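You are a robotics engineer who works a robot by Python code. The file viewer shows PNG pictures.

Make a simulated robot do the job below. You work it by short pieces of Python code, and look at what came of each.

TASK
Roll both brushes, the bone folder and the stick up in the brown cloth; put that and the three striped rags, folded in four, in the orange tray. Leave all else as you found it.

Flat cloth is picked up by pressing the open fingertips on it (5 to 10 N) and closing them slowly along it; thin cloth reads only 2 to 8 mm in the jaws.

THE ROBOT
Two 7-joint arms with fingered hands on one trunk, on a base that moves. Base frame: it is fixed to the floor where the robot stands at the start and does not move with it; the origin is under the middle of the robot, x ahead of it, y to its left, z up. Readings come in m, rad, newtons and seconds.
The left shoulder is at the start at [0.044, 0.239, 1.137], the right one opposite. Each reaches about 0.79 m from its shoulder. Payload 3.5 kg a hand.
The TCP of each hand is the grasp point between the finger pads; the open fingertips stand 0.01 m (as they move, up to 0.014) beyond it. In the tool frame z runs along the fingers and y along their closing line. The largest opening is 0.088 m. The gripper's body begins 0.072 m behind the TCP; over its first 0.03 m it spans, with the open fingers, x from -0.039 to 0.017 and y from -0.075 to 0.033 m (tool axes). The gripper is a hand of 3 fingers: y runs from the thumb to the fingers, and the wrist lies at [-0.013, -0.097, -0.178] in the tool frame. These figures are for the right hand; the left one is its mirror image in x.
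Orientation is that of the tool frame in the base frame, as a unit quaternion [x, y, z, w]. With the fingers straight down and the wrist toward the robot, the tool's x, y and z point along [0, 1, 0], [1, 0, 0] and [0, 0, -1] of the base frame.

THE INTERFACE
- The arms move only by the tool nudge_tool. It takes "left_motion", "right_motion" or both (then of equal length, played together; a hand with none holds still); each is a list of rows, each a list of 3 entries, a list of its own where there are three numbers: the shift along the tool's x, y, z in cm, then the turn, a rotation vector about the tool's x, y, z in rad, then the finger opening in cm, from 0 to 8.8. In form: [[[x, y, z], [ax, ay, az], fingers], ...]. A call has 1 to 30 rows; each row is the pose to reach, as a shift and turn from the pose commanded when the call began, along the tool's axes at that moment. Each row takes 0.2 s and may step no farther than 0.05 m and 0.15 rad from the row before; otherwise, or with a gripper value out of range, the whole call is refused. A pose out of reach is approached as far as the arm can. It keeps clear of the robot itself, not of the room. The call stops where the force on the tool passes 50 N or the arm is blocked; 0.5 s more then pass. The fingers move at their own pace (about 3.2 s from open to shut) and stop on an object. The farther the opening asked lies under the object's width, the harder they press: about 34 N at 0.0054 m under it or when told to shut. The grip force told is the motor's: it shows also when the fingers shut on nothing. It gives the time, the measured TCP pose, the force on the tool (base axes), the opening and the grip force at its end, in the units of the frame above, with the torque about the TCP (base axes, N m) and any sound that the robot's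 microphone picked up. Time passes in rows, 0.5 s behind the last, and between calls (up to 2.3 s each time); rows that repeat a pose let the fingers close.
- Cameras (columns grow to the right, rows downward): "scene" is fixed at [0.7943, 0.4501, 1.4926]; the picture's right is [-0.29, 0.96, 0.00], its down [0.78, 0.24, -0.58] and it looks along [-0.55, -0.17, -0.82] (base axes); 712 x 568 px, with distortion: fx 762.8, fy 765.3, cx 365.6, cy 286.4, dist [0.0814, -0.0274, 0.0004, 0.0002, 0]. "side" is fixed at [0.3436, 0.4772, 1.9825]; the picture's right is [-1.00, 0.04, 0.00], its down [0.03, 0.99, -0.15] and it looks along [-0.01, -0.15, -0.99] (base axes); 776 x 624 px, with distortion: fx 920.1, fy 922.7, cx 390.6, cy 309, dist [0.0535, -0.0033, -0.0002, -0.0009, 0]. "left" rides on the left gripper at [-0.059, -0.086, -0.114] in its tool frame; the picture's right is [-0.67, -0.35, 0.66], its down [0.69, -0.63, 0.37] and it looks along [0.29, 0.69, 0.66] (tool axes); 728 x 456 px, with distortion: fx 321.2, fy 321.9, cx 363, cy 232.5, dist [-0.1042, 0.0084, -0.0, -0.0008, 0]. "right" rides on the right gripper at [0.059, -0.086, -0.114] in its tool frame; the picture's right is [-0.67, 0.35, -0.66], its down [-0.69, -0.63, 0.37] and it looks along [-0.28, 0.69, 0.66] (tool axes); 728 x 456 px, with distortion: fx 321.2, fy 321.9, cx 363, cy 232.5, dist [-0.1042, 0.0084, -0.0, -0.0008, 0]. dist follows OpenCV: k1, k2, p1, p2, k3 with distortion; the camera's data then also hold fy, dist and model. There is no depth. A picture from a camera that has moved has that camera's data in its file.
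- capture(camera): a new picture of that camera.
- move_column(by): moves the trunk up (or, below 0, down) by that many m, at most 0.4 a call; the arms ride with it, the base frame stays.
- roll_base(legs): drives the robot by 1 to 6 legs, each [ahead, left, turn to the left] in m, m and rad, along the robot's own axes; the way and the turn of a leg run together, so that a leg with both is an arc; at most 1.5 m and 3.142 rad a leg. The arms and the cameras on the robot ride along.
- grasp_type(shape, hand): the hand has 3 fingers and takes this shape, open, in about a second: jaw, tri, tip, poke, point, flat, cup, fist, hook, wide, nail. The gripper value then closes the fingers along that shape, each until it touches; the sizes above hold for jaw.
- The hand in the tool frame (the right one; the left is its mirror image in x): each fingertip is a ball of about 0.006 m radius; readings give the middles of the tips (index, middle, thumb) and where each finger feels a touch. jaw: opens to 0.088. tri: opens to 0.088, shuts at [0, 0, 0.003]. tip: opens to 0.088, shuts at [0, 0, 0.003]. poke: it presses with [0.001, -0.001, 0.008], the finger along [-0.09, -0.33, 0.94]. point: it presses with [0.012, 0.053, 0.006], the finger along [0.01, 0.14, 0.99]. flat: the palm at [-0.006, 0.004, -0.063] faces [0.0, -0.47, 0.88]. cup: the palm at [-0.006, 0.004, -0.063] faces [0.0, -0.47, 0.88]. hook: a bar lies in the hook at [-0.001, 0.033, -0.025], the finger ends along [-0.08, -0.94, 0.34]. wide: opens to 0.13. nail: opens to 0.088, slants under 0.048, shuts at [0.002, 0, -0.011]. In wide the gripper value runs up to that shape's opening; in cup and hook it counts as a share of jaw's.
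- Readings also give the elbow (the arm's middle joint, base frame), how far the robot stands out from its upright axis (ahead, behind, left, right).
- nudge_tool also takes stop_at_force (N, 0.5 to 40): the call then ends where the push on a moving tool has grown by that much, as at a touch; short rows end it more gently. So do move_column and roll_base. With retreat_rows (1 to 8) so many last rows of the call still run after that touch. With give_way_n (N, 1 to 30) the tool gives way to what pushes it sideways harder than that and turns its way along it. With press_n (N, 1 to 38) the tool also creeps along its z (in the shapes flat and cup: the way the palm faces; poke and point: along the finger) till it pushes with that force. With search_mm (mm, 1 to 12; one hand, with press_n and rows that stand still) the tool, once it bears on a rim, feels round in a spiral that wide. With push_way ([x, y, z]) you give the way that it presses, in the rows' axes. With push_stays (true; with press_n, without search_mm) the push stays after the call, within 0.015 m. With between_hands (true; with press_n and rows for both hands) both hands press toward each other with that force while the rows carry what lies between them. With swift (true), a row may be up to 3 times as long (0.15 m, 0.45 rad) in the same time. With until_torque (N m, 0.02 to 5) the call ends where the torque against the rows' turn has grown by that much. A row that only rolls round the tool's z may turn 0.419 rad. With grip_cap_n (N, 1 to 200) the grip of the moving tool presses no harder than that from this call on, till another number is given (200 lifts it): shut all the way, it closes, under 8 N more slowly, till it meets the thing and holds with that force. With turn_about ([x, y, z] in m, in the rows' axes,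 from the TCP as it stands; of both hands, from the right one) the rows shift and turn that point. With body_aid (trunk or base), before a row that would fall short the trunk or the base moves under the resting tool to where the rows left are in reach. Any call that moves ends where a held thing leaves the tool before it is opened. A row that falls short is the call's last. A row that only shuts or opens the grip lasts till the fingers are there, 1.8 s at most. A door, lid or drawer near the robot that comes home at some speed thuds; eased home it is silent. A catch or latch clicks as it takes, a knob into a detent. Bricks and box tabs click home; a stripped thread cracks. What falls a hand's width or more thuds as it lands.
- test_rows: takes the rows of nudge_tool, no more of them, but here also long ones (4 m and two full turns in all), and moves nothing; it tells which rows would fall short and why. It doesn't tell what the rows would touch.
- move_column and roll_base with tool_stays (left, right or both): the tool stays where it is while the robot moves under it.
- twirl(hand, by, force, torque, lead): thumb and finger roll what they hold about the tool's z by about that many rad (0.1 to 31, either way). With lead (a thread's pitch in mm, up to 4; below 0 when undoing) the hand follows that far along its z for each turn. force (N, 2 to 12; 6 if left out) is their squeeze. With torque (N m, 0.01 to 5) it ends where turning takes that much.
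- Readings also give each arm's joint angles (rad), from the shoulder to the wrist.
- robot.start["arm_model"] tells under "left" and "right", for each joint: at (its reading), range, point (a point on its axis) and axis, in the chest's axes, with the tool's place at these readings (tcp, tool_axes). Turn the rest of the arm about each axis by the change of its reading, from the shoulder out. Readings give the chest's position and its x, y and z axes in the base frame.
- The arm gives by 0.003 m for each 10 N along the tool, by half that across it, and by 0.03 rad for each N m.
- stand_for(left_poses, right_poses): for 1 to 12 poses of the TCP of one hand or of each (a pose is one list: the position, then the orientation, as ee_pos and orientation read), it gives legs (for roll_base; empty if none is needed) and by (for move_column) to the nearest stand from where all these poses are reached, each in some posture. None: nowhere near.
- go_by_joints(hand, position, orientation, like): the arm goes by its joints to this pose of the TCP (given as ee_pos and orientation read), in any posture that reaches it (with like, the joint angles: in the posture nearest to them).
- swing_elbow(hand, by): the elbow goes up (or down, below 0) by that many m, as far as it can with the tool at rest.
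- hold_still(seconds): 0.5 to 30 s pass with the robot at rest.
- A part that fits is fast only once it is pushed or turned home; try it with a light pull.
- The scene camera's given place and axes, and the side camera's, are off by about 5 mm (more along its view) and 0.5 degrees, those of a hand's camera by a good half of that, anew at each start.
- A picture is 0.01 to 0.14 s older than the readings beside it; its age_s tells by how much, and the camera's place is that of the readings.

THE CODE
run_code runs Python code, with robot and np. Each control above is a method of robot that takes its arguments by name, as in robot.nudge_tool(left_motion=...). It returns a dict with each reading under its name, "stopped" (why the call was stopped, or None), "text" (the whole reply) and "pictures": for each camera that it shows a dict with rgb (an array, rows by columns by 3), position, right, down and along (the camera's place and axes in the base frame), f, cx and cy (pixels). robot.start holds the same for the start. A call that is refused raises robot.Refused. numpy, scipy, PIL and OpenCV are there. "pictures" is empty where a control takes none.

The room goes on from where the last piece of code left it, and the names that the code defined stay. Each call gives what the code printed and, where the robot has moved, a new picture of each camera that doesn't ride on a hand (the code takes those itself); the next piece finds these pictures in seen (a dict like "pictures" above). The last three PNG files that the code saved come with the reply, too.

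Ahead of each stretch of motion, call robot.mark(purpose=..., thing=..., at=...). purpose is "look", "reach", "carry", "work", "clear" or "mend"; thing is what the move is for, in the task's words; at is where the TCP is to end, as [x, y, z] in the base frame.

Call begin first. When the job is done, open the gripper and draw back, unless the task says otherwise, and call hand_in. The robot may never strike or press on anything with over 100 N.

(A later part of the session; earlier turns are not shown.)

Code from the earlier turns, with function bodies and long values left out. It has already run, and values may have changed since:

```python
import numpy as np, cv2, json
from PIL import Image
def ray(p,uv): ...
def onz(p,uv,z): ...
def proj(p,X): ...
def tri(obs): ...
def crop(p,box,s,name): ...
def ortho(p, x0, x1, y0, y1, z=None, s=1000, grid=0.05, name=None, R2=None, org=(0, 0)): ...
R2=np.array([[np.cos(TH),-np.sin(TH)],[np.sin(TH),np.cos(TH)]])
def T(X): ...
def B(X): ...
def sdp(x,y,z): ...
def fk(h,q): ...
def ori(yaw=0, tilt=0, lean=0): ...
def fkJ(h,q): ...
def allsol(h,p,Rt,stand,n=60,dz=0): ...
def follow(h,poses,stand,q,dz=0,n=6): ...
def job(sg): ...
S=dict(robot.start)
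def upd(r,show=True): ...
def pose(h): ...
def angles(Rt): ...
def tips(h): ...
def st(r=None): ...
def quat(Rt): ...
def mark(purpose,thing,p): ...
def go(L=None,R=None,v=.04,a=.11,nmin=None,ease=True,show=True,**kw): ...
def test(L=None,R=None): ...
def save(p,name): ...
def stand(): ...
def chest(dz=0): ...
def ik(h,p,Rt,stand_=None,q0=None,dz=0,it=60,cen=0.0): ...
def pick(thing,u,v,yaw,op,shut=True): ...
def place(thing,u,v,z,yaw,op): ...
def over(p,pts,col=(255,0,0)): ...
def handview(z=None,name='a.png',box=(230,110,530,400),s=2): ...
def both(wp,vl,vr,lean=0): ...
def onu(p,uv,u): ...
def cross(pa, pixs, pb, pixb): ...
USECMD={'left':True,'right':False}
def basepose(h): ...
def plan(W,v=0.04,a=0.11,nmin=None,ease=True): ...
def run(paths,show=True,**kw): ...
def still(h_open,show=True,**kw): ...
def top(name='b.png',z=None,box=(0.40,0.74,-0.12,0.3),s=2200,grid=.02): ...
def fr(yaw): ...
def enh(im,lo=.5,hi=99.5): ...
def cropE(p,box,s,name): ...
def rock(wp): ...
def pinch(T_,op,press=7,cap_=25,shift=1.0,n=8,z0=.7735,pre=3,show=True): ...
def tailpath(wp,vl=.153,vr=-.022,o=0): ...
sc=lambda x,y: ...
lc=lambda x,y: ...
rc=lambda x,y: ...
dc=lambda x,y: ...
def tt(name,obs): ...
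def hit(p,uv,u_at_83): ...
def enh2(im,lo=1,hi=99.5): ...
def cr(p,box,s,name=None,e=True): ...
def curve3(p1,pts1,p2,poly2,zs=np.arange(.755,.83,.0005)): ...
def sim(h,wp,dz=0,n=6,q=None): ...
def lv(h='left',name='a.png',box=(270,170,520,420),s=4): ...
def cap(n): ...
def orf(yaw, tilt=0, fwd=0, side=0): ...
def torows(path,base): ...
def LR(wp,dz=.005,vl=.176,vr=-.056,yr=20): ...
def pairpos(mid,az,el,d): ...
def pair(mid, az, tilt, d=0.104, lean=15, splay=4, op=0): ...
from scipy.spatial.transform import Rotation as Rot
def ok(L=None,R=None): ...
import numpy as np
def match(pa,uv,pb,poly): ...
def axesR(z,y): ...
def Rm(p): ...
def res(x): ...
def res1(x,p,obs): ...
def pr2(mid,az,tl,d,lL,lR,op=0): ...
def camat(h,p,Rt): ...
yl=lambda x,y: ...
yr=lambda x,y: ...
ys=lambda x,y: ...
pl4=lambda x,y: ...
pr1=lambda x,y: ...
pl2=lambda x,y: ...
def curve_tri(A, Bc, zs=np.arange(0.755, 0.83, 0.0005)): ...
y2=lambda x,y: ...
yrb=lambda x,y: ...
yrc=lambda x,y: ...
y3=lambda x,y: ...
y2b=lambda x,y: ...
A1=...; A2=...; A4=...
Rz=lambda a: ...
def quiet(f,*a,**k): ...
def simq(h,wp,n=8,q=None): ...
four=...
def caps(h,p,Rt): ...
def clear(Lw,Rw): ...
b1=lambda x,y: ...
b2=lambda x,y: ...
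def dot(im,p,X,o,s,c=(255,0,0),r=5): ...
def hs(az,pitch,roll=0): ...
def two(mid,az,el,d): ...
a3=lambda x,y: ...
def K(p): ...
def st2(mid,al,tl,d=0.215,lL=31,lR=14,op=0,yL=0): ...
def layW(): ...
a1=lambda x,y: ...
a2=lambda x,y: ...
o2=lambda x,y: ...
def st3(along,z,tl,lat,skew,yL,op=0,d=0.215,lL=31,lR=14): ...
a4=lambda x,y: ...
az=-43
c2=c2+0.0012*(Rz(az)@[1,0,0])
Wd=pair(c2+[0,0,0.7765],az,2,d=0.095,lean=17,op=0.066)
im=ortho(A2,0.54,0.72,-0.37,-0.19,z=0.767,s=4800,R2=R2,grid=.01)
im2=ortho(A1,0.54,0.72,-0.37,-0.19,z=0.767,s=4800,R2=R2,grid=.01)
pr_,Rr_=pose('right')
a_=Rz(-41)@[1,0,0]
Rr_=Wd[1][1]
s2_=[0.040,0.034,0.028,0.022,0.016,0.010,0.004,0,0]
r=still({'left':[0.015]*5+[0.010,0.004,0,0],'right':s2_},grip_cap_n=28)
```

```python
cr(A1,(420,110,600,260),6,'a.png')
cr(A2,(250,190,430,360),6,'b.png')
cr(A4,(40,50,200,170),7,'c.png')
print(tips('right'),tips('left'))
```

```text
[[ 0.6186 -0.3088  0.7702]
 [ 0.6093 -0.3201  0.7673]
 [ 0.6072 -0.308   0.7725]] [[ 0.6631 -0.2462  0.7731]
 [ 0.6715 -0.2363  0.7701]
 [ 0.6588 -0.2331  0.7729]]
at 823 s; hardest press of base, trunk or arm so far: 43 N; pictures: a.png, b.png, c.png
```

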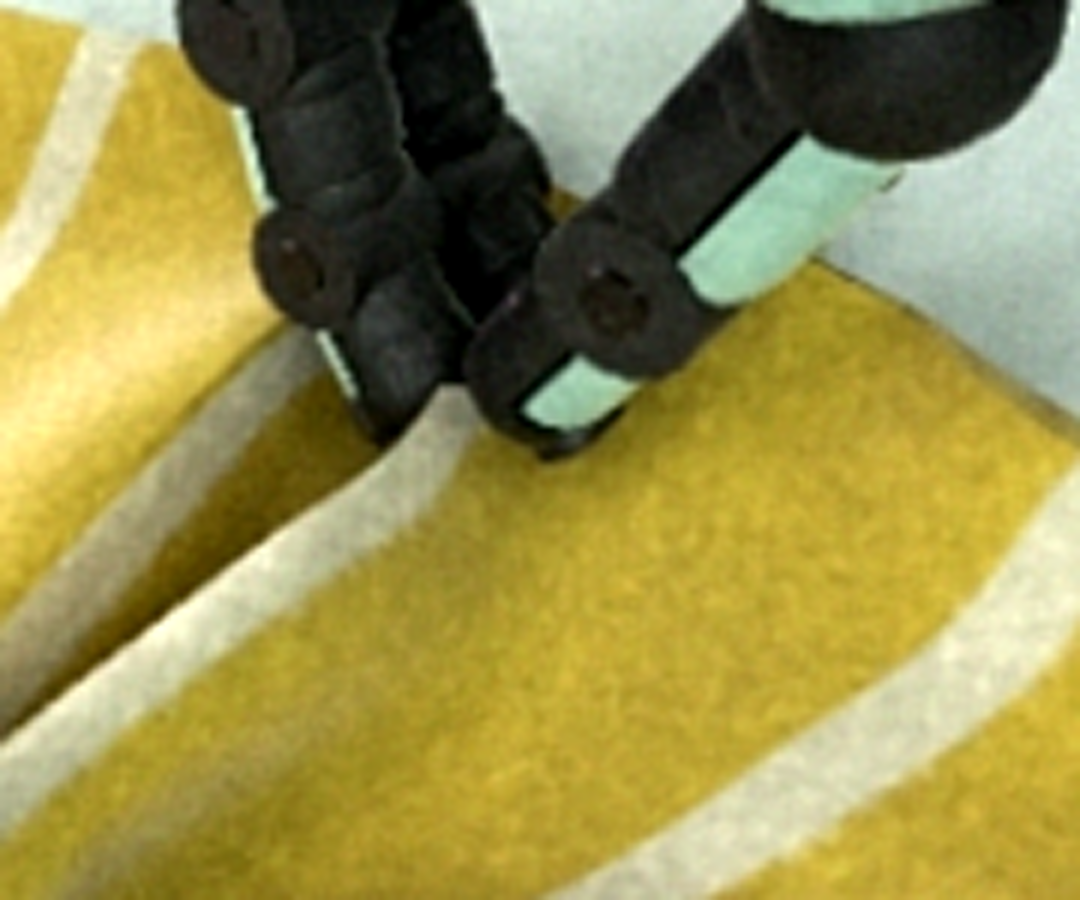

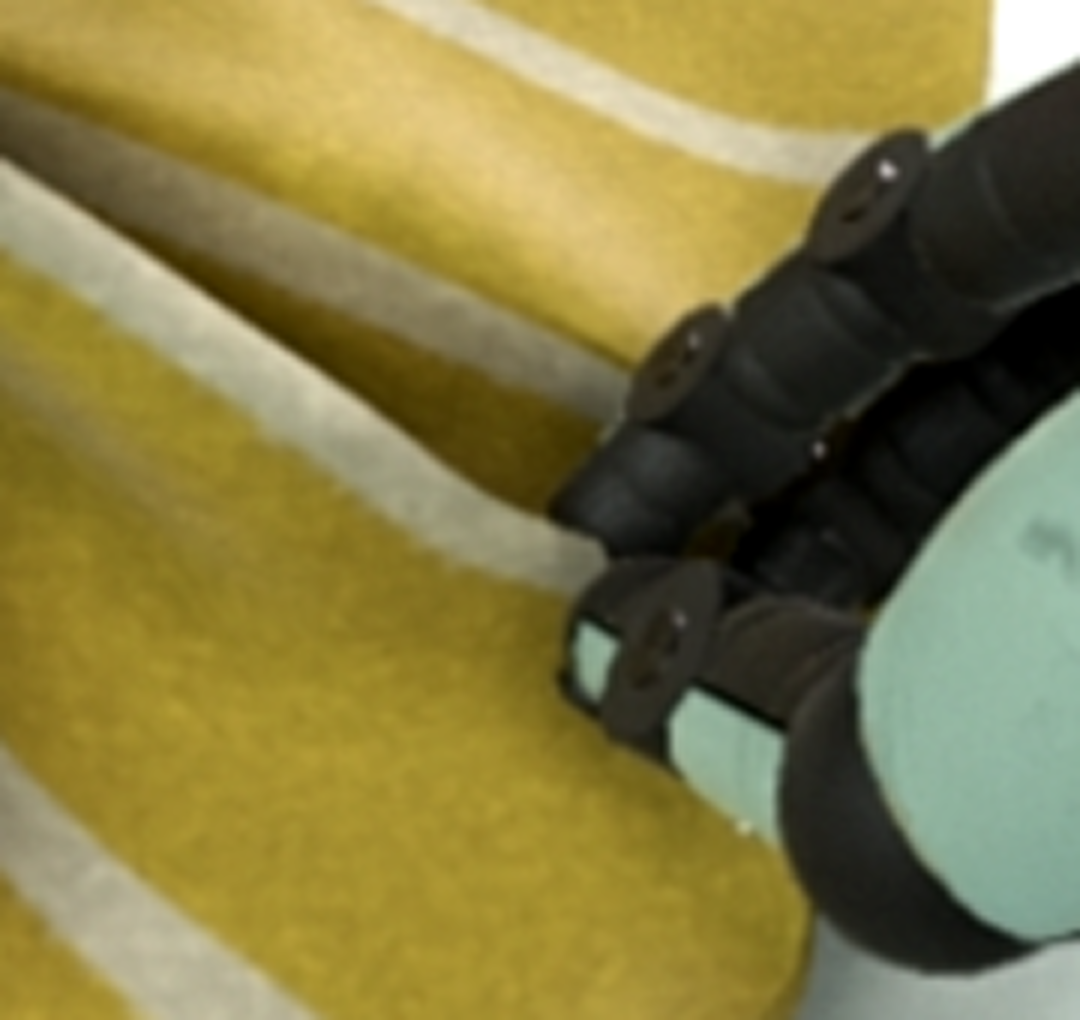

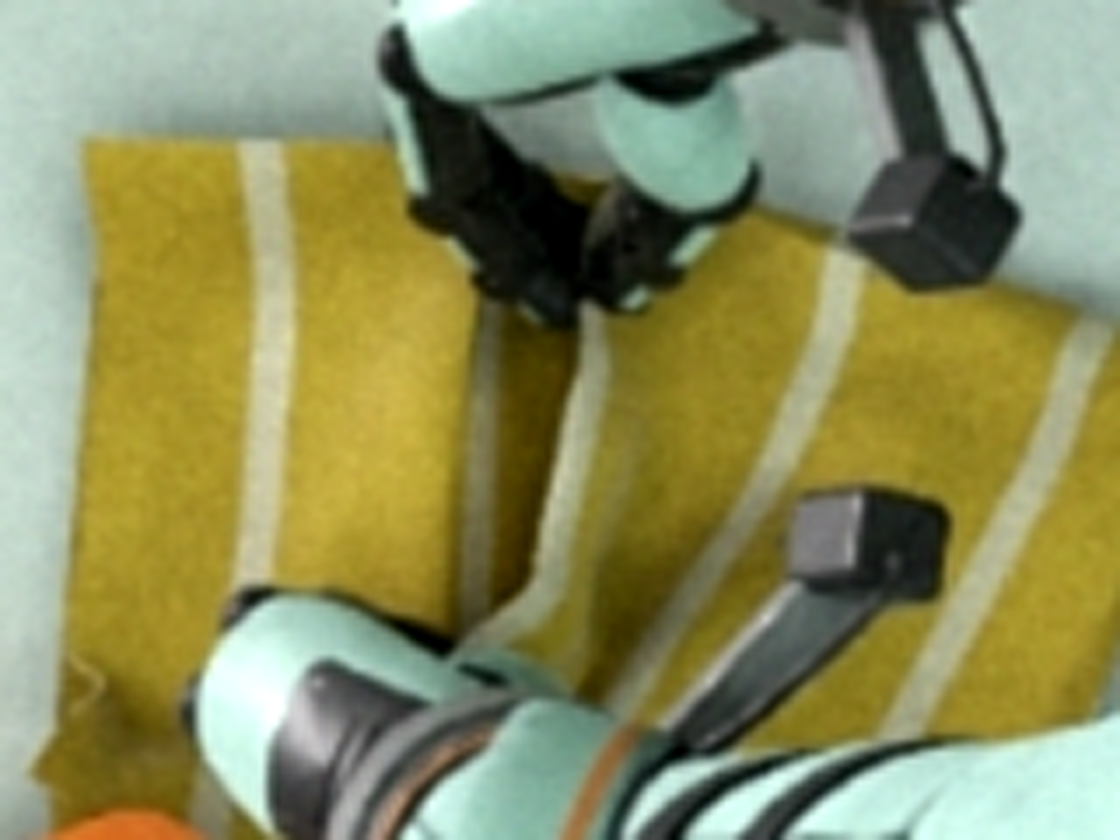

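```python
pl_,Rl_=pose('left'); pr_,Rr_=pose('right')
RL2=pair(c2,az,2,lean=25)[0][1]; RR2=pair(c2,az,3,lean=13)[1][1]
L=[(pl_+[0,0,0.004],Wd[0][1],0),(pl_+[0,0,0.04],RL2,0)]
R=[(pr_+[0,0,0.012],Wd[1][1],0.02),(np.array([0.599,-0.303,0.818]),RR2,0.045)]
print(clear(L[1],R[1]),ok(L,R)[0])
mark('mend','yellow striped rag',R[1][0])
go(L=L,R=R,v=0.01,nmin=3)
four()
cr(A1,(330,90,728,456),2.7,'a.png')
cr(A2,(60,80,460,456),2.7,'b.png')
cr(A4,(20,40,240,200),5,'c.png');
```

```text
(np.float64(0.023), np.int64(4), np.int64(4)) True
t 825.5 stopped: None []
  l [ 0.6626 -0.2352  0.8141] [-47.    2.2  24.8] w 0.0046 g 27.2 F [ 0.5 -0.7  0.9] q [ 1.63  0.17 -2.28  1.    0.62  0.34  1.74]
  r [ 0.5988 -0.303   0.8156] [-38.9   2.7 -12.9] w 0.0437 g 0.0 F [-1.   0.1 -0.3] q [ 0.26  0.39 -0.59  1.99  0.39 -1.9   2.05]
at 826 s; hardest press of base, trunk or arm so far: 43 N; pictures: scene, side, a.png, b.png, c.png
```

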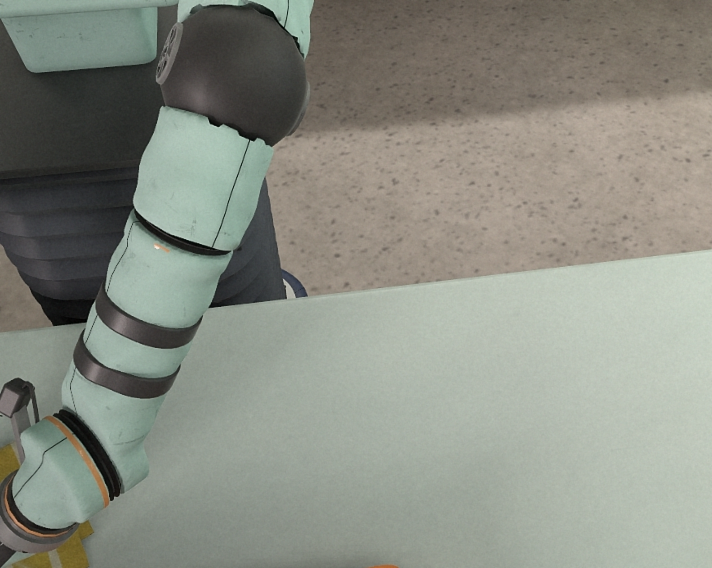

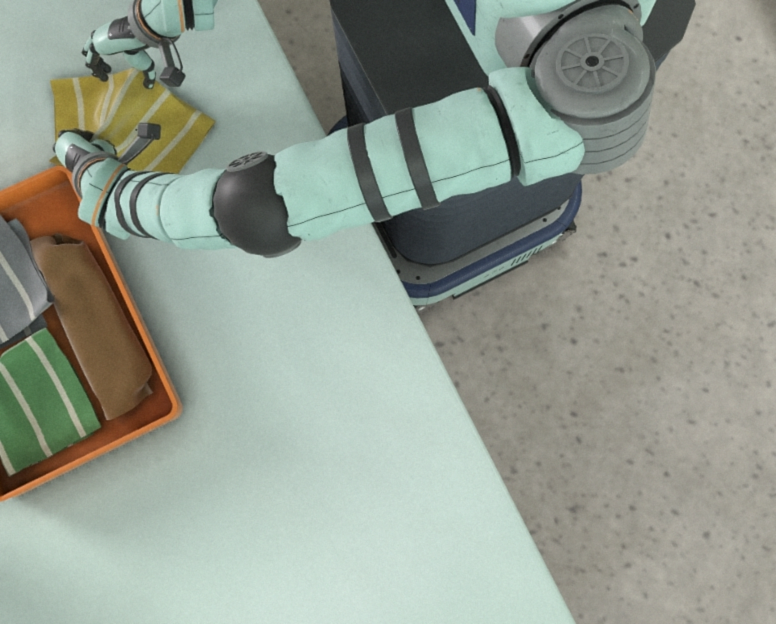

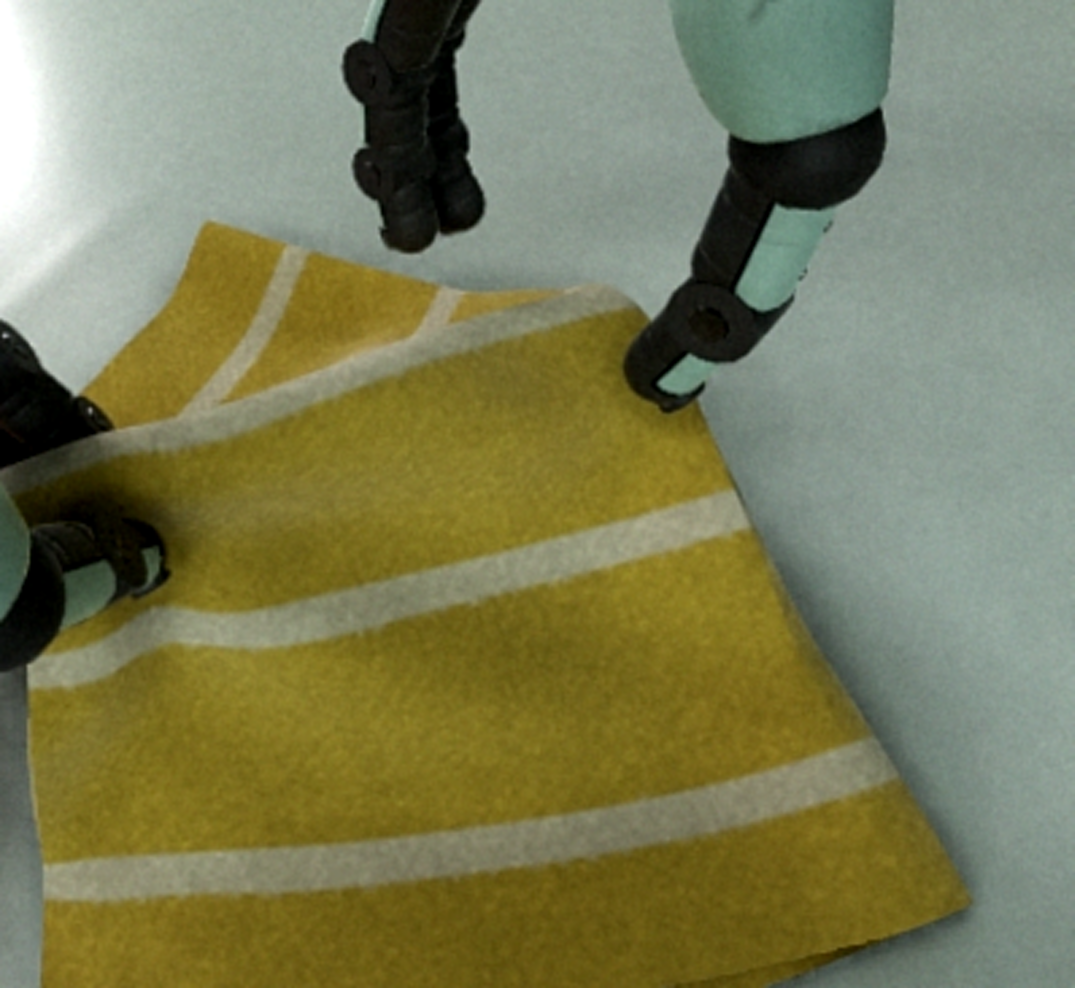

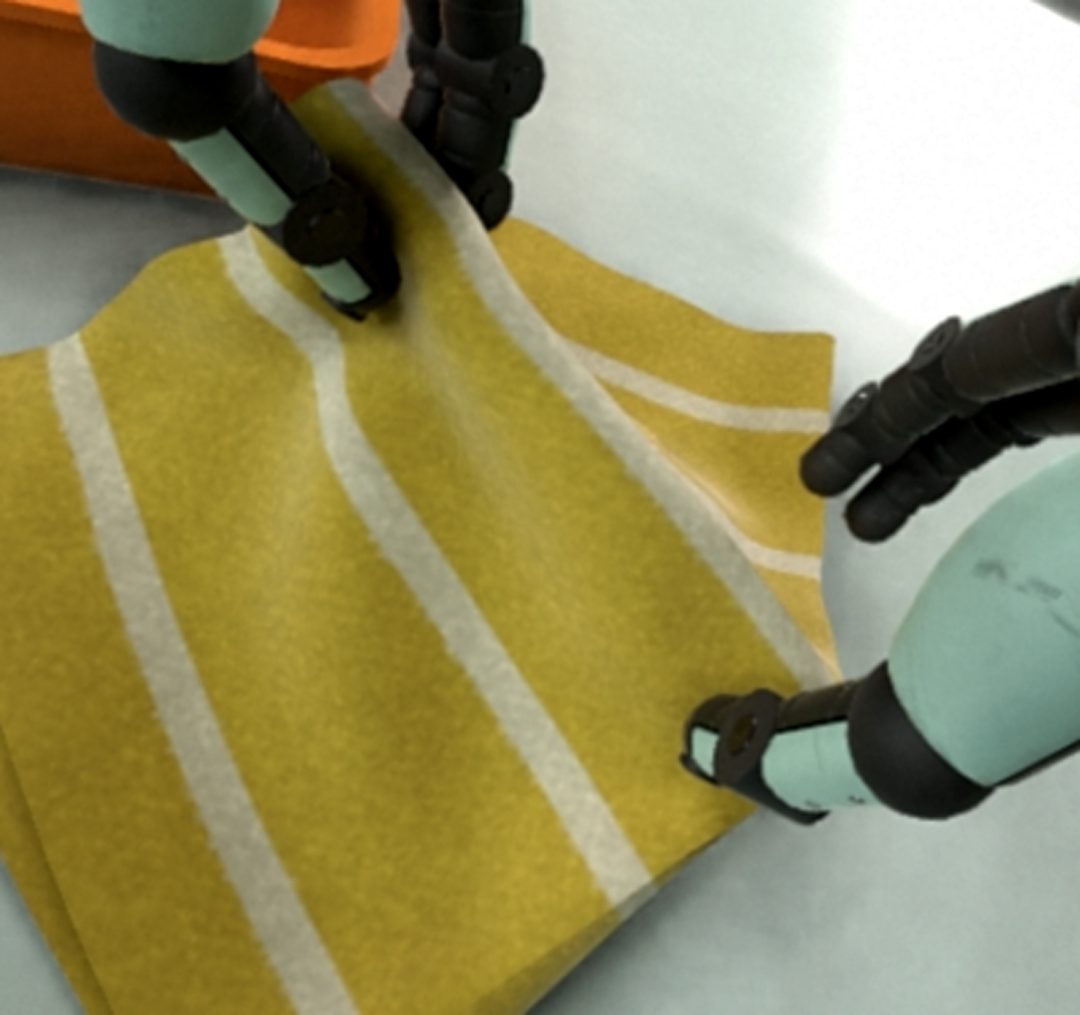

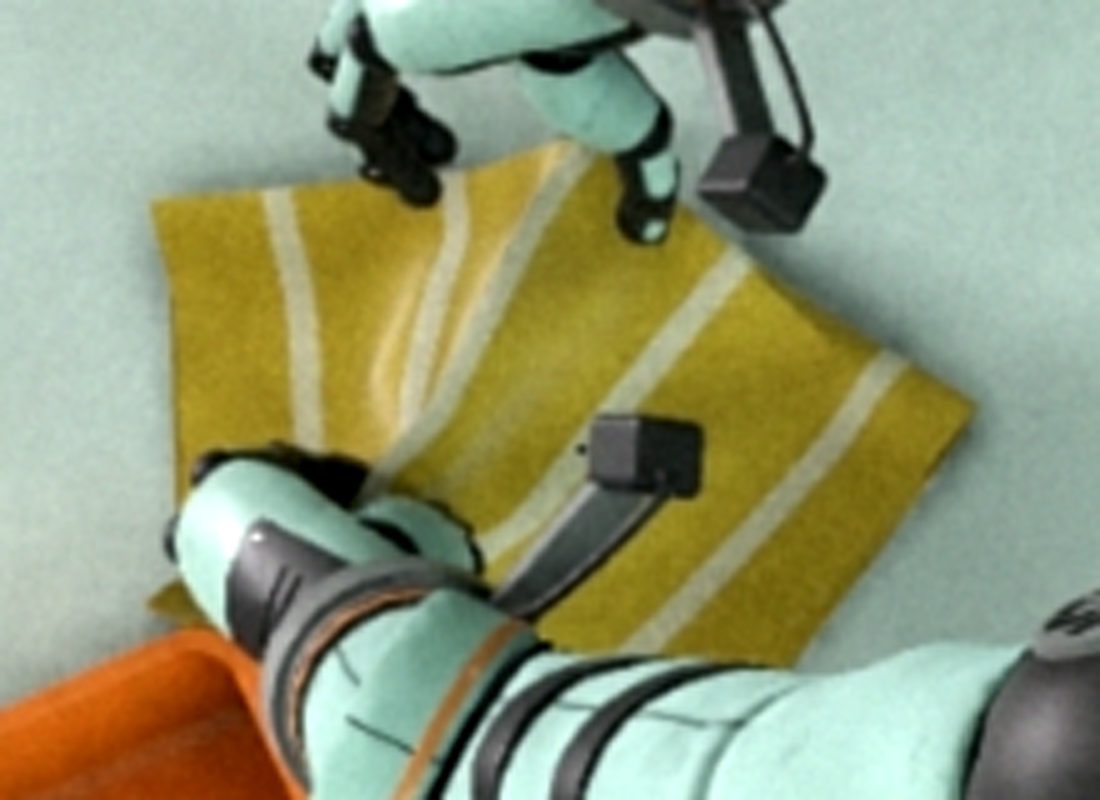

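```python
a1=lambda x,y:(A1,(330+x/2.7-.31,90+y/2.7-.31)); a2=lambda x,y:(A2,(60+x/2.7-.31,80+y/2.7-.31)); a4=lambda x,y:(A4,(20+x/5-.4,40+y/5-.4))
tt('s3 end',[a1(615,295),a4(578,152)])
tt('s2 end',[a1(742,508),a2(635,895),a4(742,262)])
tt('s4 end',[a1(452,291),a2(820,566),a4(452,178)])
curve_tri([a4(555,185),a4(530,225),a4(500,280),a4(470,350),a4(430,420)],[a1(615,295),a1(500,325),a1(400,357),a1(300,400),a1(200,432),a1(110,445),a1(20,478)],zs=np.arange(0.77,0.86,0.0005))
print('R');curve_tri([a2(815,680),a2(760,605),a2(700,525),a2(620,435),a2(540,350)],[a4(578,152),a4(555,185),a4(530,225),a4(500,280),a4(470,350),a4(430,420),a4(385,470)],zs=np.arange(0.77,0.86,0.0005))
print(tips('right'))
```

```text
s3 end [ 0.5858 -0.3181  0.7961] [array([-1.4, -0.4]), array([ 0.6, -0.1])]
s2 end [ 0.5602 -0.2815  0.7765] [array([-0.7,  0.1]), array([-2.4, -0.8]), array([ 0.2, -1. ])]
s4 end [ 0.621  -0.3376  0.7774] [array([-0.3, -1. ]), array([-2.8,  0.4]), array([-0.1, -0.9])]
[ 0.5958 -0.3125  0.7965] 0.11
[ 0.606  -0.3026  0.802 ] 0.12
[ 0.6189 -0.2891  0.8085] 0.13
[ 0.6331 -0.271   0.817 ] 0.22
[ 0.6496 -0.2557  0.8225] 0.23
R
[ 0.5885 -0.3159  0.7985] 0.06
[ 0.6018 -0.3039  0.8045] 0.07
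[ 0.6142 -0.2905  0.8125] 0.07
[ 0.6271 -0.2747  0.82  ] 0.06
[ 0.642  -0.262   0.8215] 0.08
[[ 0.6248 -0.3158  0.8154]
 [ 0.6154 -0.3271  0.812 ]
 [ 0.5772 -0.2845  0.8113]]
at 826 s; hardest press of base, trunk or arm so far: 43 N; pictures: none, as the robot has not moved
```

```python
gR=np.array([0.6025,-0.3035,0.777]); pl_,_=pose('left')
mark('mend','yellow striped rag',gR)
go(R=[(gR,RR2,0.046)],v=0.012)
p1=cap('left')
L=[(pl_+[0,0,0.003],RL2,0),(pl_+[0,0,0.006],RL2,0),(pl_+[0,0,0.009],RL2,0),(pl_+[0,0,0.010],RL2,0),(pl_+[0,0,0.010],RL2,0)]
R=[(gR,RR2,0.034),(gR,RR2,0.022),(gR+[0,0,0.001],RR2,0.010),(gR+[0,0,0.002],RR2,0),(gR+[0,0,0.002],RR2,0)]
go(L=L,R=R,v=0.01,nmin=2,ease=False,grip_cap_n=28)
four()
Image.fromarray(np.hstack([cr(p1,(400,130,660,330),3.2),cr(A1,(400,130,660,330),3.2)])).save('a.png')
cr(A2,(160,60,460,400),3,'b.png');
```

```text
t 826.9 stopped: None []
  l [ 0.6631 -0.2353  0.8136] [-46.9   2.1  24.6] w 0.0046 g 28.3 F [ 0.1 -0.8  0.9] q [ 1.63  0.17 -2.28  1.    0.62  0.34  1.74]
  r [ 0.6029 -0.3037  0.7773] [-38.9   3.  -12.4] w 0.0455 g 0.0 F [-2.8  0.8  0.1] q [ 0.28  0.42 -0.66  1.87  0.31 -1.77  2.08]
t 829.6 stopped: None []
  l [ 0.6627 -0.235   0.8241] [-47.    1.6  25. ] w 0.0046 g 28.2 F [-0.7 -0.6  0.5] q [ 1.64  0.19 -2.25  1.03  0.52  0.32  1.83]
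  r [ 0.6016 -0.3037  0.7787] [-38.9   3.  -13.1] w 0.0053 g 28.0 F [-0.7 -0.1  1.2] q [ 0.27  0.42 -0.66  1.88  0.31 -1.76  2.08]
at 830 s; hardest press of base, trunk or arm so far: 43 N; pictures: scene, side, c.png, a.png, b.png
```

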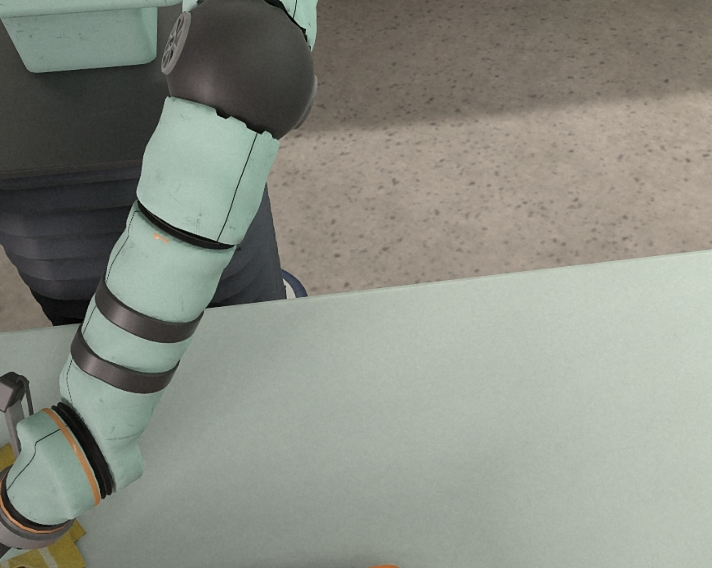

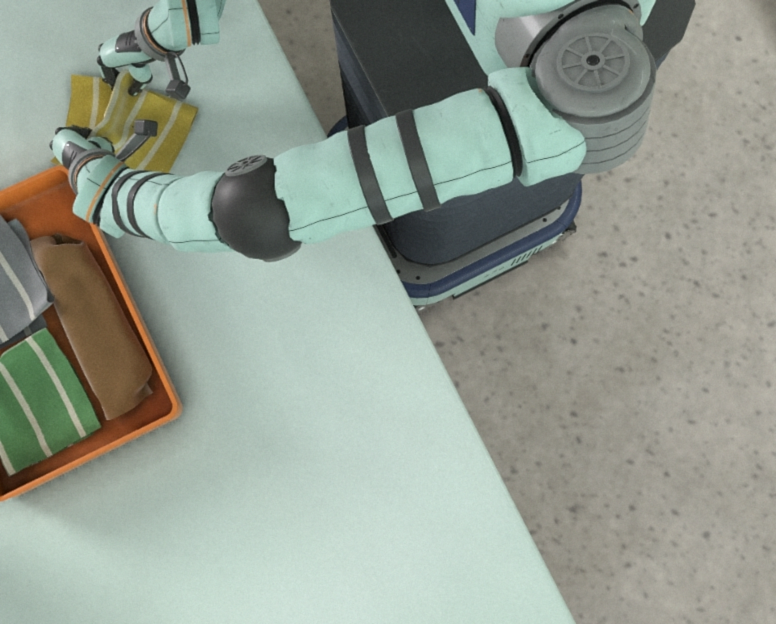

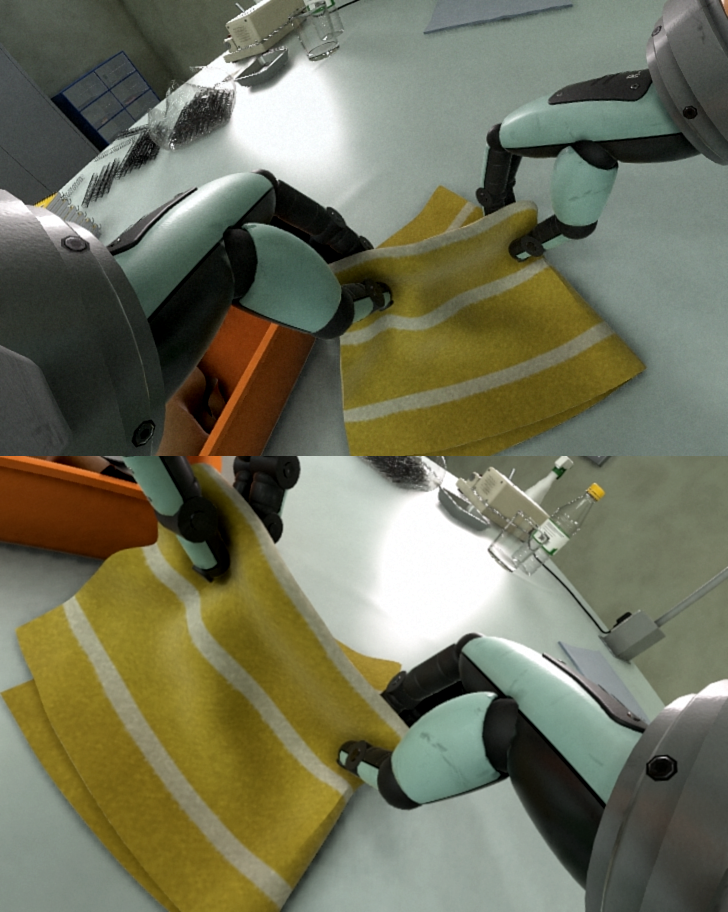

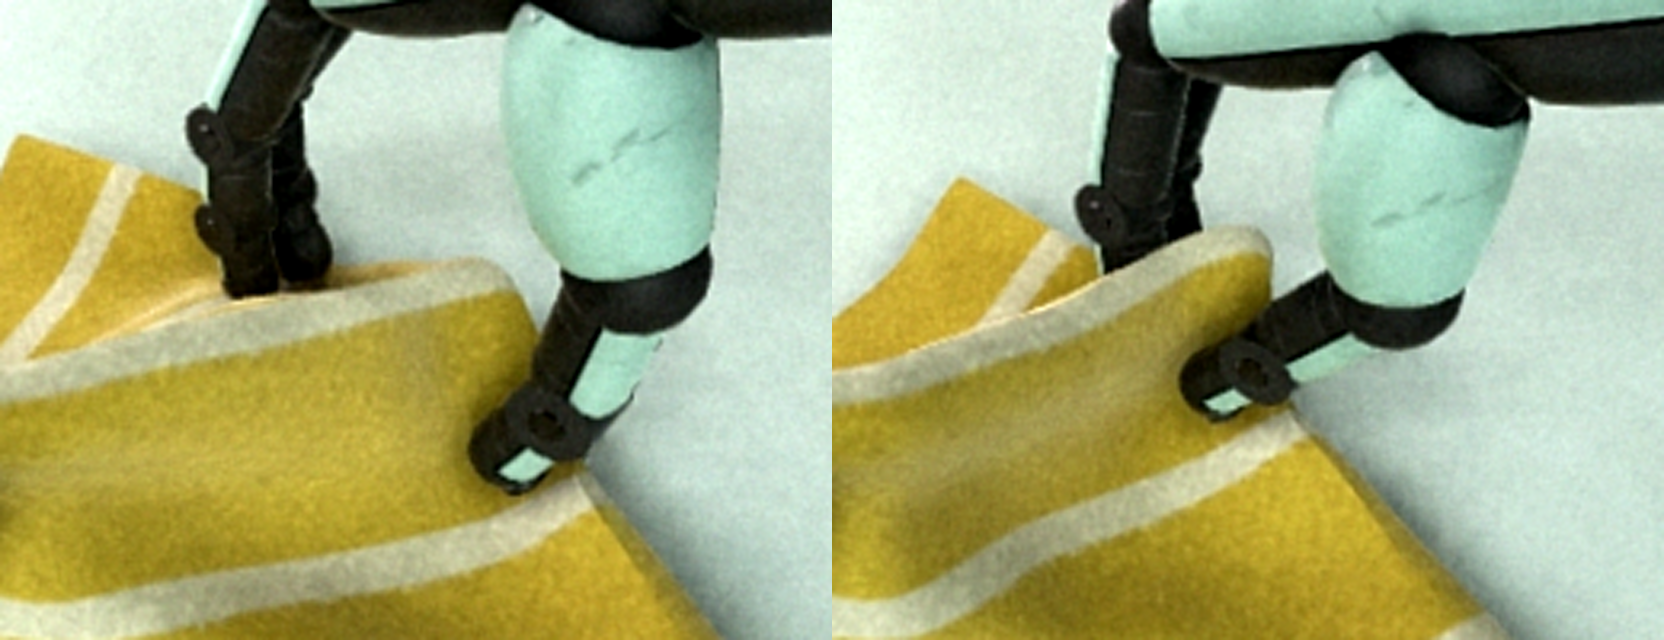

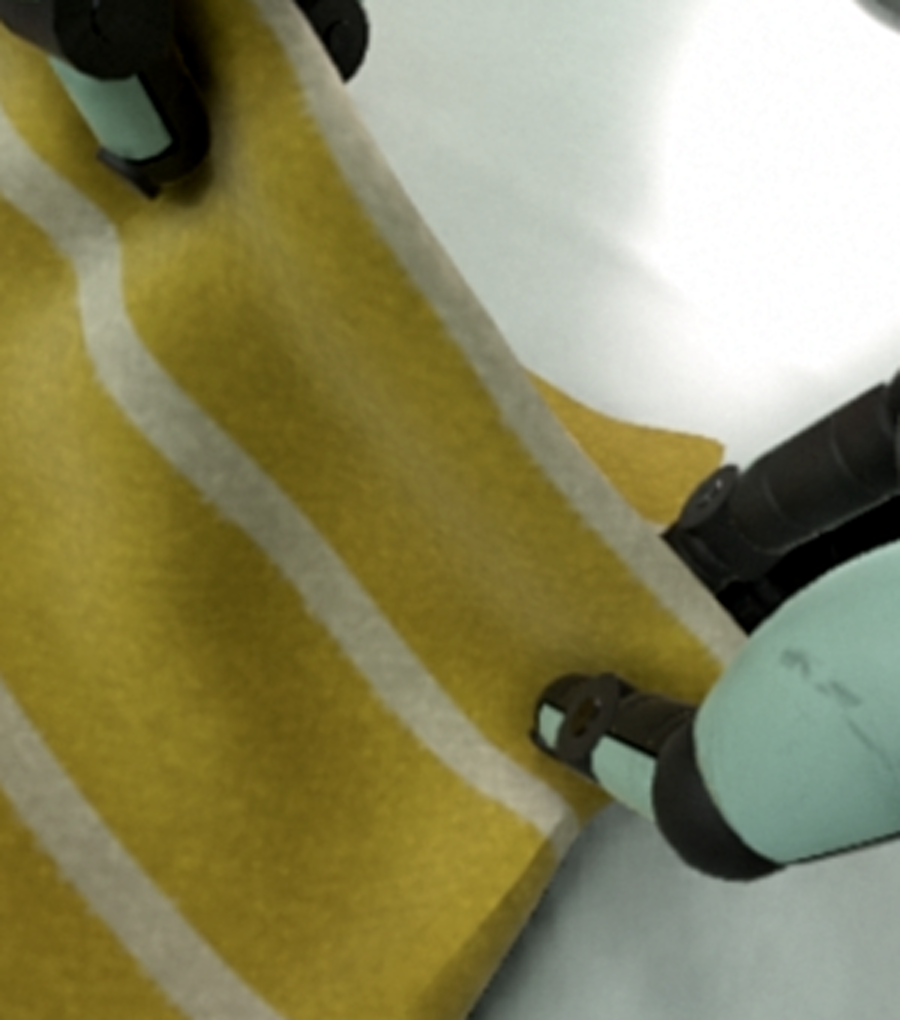

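```python
def pair3(mid,az,tilt,d=0.1015,lL=10,lR=27,el=0,op=0):
    a,b=two(mid,az+90,el,d); Ry=Rot.from_euler('y',-tilt,degrees=True).as_matrix()
    return (a,Rz(az)@Ry@ori(-4,0,lL),op),(b,Rz(az)@Ry@ori(4,0,-lR),op)
pl_,pr_=pose('left')[0],pose('right')[0]; dd=pl_-pr_; print((pl_+pr_)/2,np.linalg.norm(dd),np.degrees(np.arctan2(dd[1],dd[0]))-90)
W=[pair3((0.632,-0.269,0.835),-42,3,lL=17,lR=21,el=10),pair3((0.633,-0.255,0.888),-36,6),pair3((0.665,-0.18,0.905),-10,12),pair3((0.715,-0.142,0.895),0,16),pair3((0.77,-0.142,0.876),0,18),pair3((0.82,-0.142,0.868),0,20)]
L=[w[0] for w in W];R=[w[1] for w in W]
sim('left',L);sim('right',R); o=ok(L,R); print(o)
Pn=plan({'left':L,'right':R},0.025,0.09); print([float(clear(a,b)[0]) for a,b in zip(Pn['left'],Pn['right'])]); print([round(float(np.linalg.norm(a[0]-b[0])),4) for a,b in zip(Pn['left'],Pn['right'])])
```

```text
[ 0.6322 -0.2694  0.8014] 0.102557544822407 -41.6584362743652
l [ 0.665 -0.232  0.844] [-46.   3.  17.] [ 1.71  0.25 -2.2   1.2   0.52  0.08  1.87] 0.0 [0.51 0.05 1.21]
l [ 0.663 -0.214  0.888] [-40.   6.  10.] [ 1.76  0.41 -2.04  1.5   0.69 -0.35  1.82] 0.0 [0.52 0.09 1.24]
l [ 0.674 -0.13   0.905] [-14.  12.   9.] [ 1.46  0.69 -1.69  1.81  0.66 -1.05  2.1 ] 0.0 [0.5  0.19 1.18]
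l [ 0.715 -0.091  0.895] [-4. 16.  9.] [ 1.28  0.7  -1.51  1.72  0.59 -1.18  2.08] 0.0 [0.48 0.21 1.14]
l [ 0.77  -0.091  0.876] [-4. 18.  9.] [ 1.21  0.6  -1.41  1.44  0.5  -0.99  1.9 ] 0.0 [0.48 0.19 1.11]
l [ 0.82  -0.091  0.868] [-4. 20.  9.] [ 1.2   0.48 -1.35  1.14  0.45 -0.79  1.74] 0.0 [0.49 0.16 1.09]
r [ 0.599 -0.306  0.826] [-38.   3. -21.] [ 0.19  0.41 -0.54  2.05  0.31 -1.71  1.98] 0.0 [ 0.25 -0.48  0.92]
r [ 0.603 -0.296  0.888] [-32.   6. -27.] [ 0.19  0.41 -0.45  2.2   0.38 -1.68  1.83] 0.0 [ 0.25 -0.48  0.92]
r [ 0.656 -0.23   0.905] [ -6.  12. -26.] [ 0.43  0.53 -0.55  2.    0.56 -1.29  1.47] 0.0 [ 0.33 -0.5   0.96]
r [ 0.715 -0.193  0.895] [  4.  16. -26.] [ 0.62  0.51 -0.65  1.7   0.61 -0.96  1.22] 0.0 [ 0.38 -0.49  0.98]
r [ 0.77  -0.193  0.876] [  4.  18. -26.] [ 0.74  0.46 -0.68  1.41  0.6  -0.74  1.09] 0.0 [ 0.41 -0.47  0.99]
r [ 0.82  -0.193  0.868] [  4.  20. -26.] [ 0.88  0.41 -0.75  1.1   0.65 -0.52  0.95] 0.0 [ 0.44 -0.44  1.02]
(True, 'every row is in reach\nleft fingertips at the last pose, as now bent (base frame): [[0.793, 0.258, 0.868], [0.786, 0.269, 0.866], [0.78, 0.258, 0.865]]\nright fingertips at the last pose, as now bent (base frame): [[0.832, 0.178, 0.87], [0.837, 0.167, 0.864], [0.823, 0.17, 0.868]]')
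[0.031, 0.031, 0.031, 0.03, 0.029, 0.029, 0.028, 0.028, 0.029, 0.029, 0.029, 0.029, 0.029, 0.029, 0.029, 0.029, 0.029, 0.029]
[0.1018, 0.1015, 0.1013, 0.1009, 0.1015, 0.1022, 0.1022, 0.1019, 0.1016, 0.1015, 0.1015, 0.1016, 0.1015, 0.1015, 0.1015, 0.1015, 0.1015, 0.1015]
at 830 s; hardest press of base, trunk or arm so far: 43 N; pictures: scene, side
```

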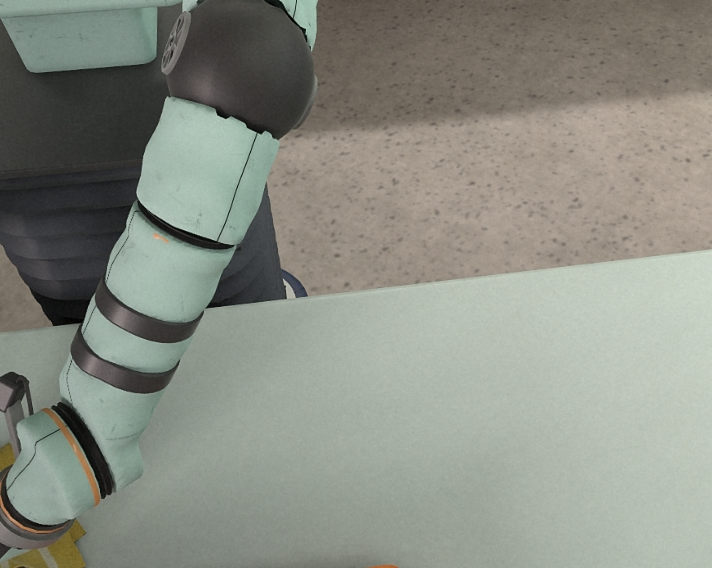

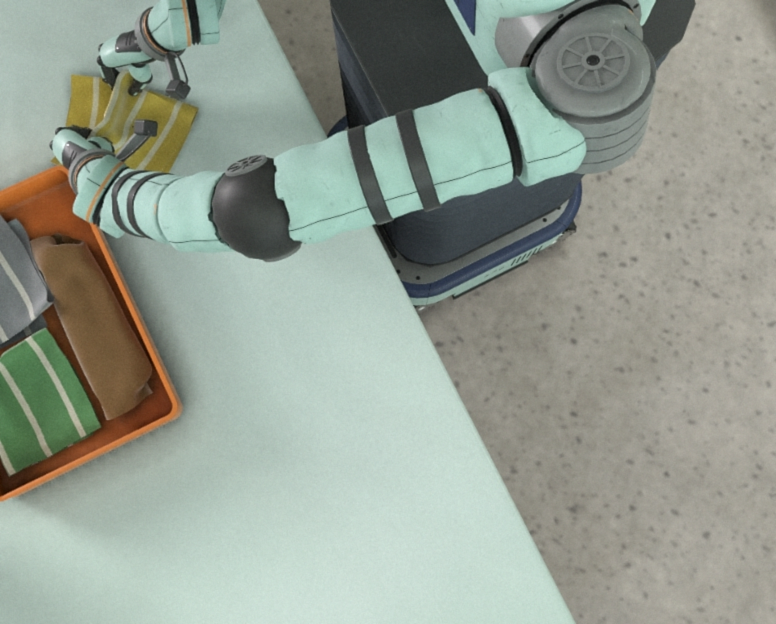

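```python
st()
print(len(L),len(R))
for l,r_ in zip(L,R): print(np.round(l[0],4),l[2],np.round(r_[0],4),r_[2])
four()
```

```text
l [ 0.6627 -0.235   0.8241] [-47.    1.6  25. ] w 0.0046 g 28.2 F [-0.7 -0.6  0.5] q [ 1.64  0.19 -2.25  1.03  0.52  0.32  1.83]
  r [ 0.6016 -0.3037  0.7787] [-38.9   3.  -13.1] w 0.0053 g 28.0 F [-0.7 -0.1  1.2] q [ 0.27  0.42 -0.66  1.88  0.31 -1.76  2.08]
6 6
[ 0.6654 -0.2319  0.8438] 0 [ 0.5986 -0.3061  0.8262] 0
[ 0.6628 -0.2139  0.888 ] 0 [ 0.6032 -0.2961  0.888 ] 0
[ 0.6738 -0.13    0.905 ] 0 [ 0.6562 -0.23    0.905 ] 0
[ 0.715  -0.0912  0.895 ] 0 [ 0.715  -0.1927  0.895 ] 0
[ 0.77   -0.0912  0.876 ] 0 [ 0.77   -0.1927  0.876 ] 0
[ 0.82   -0.0912  0.868 ] 0 [ 0.82   -0.1927  0.868 ] 0
at 830 s; hardest press of base, trunk or arm so far: 43 N; pictures: c.png
```

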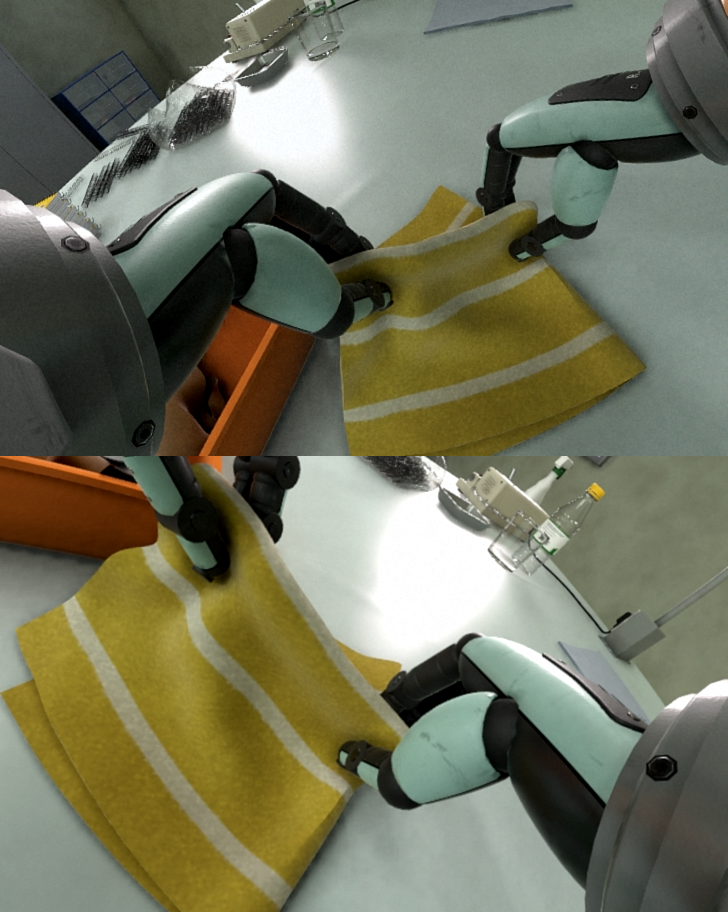

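```python
mark('carry','yellow striped rag',(0.909,-0.142,0.798))
r=go(L=L,R=R,v=0.022,a=0.09)
four()
print(chest(), T(S['right_elbow']), T(S['left_elbow']))
```

```text
t 834.1 stopped: None []
  l [ 0.8202 -0.0912  0.8679] [-4.3 20.1  8.9] w 0.0042 g 27.6 F [-1.1 -3.1  2.2] q [ 1.51  0.47 -1.91  1.17  0.46 -0.7   2.26]
  r [ 0.821  -0.1916  0.8672] [  4.2  19.6 -25.4] w 0.0042 g 27.9 F [-1.5  2.9  0.6] q [ 0.93  0.48 -0.89  1.13  0.61 -0.49  1.13]
(array([ 0.1575, -0.1332,  1.1998]), array([[ 0.996 ,  0.0014,  0.0898],
       [-0.0014,  1.    , -0.0002],
       [-0.0898,  0.0001,  0.996 ]])) [ 0.448  -0.4491  1.035 ] [0.5122 0.1336 1.167 ]
at 834 s; hardest press of base, trunk or arm so far: 43 N; pictures: scene, side, c.png
```

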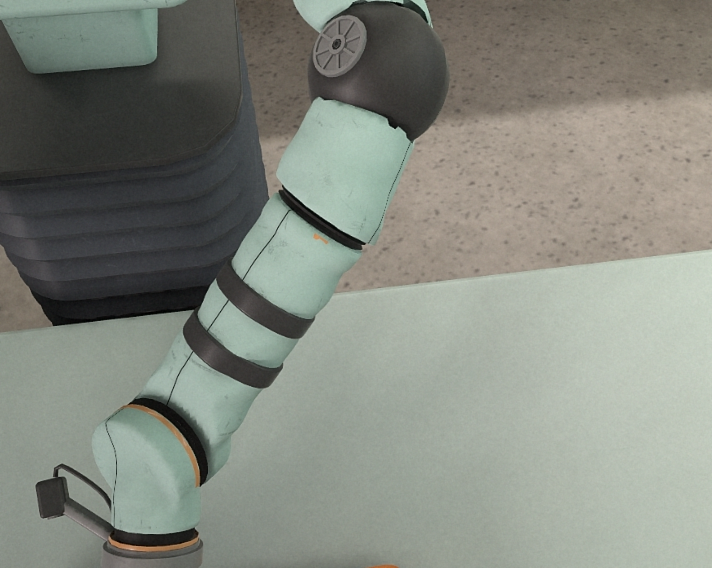

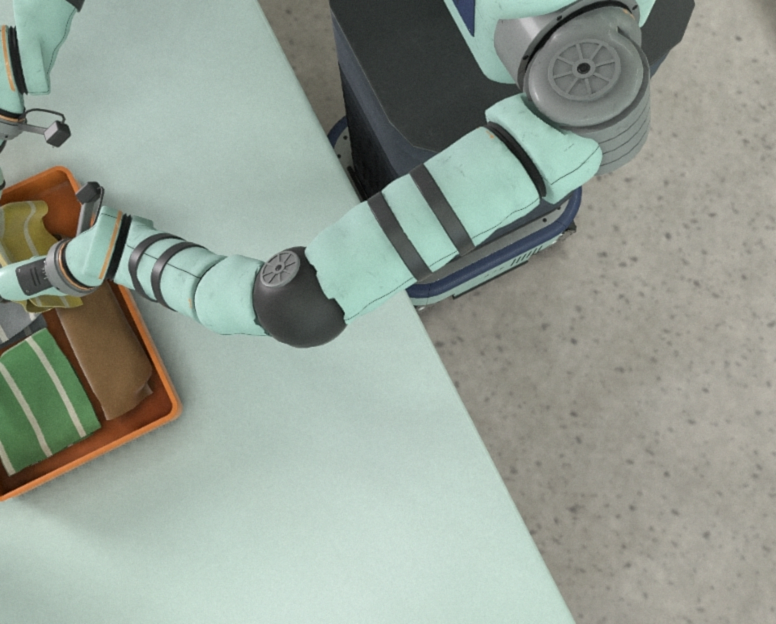

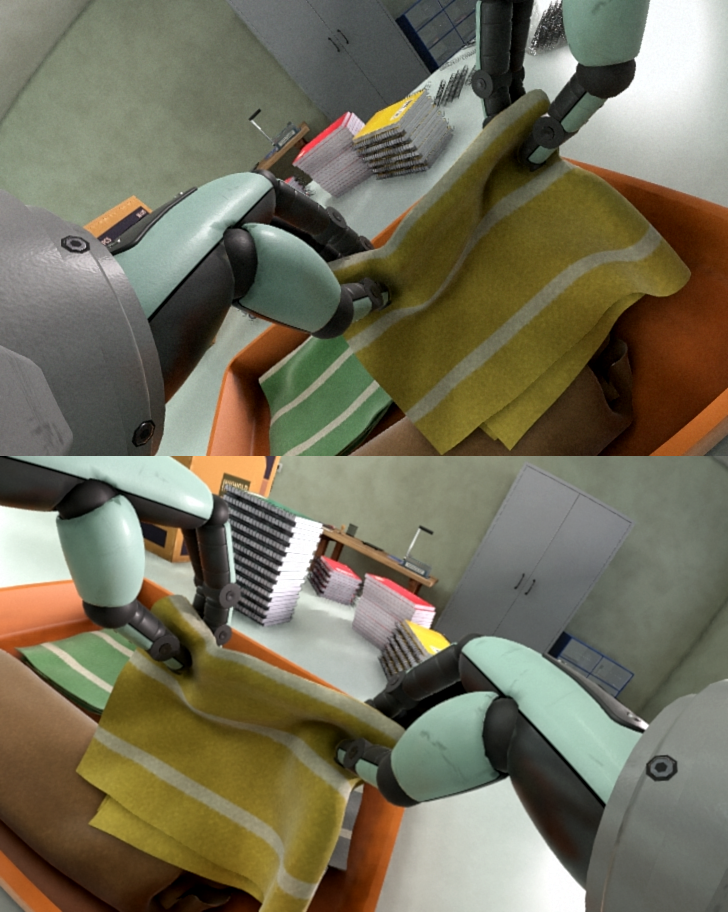

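```python
cr(A4,(0,130,220,500),3,'a.png')
Image.fromarray(enh2(A1['rgb'])).resize((1456,912),Image.LANCZOS).save('b.png')
Image.fromarray(enh2(A2['rgb'])).resize((1456,912),Image.LANCZOS).save('c.png')
```

```text
at 834 s; hardest press of base, trunk or arm so far: 43 N; pictures: a.png, b.png, c.png
```

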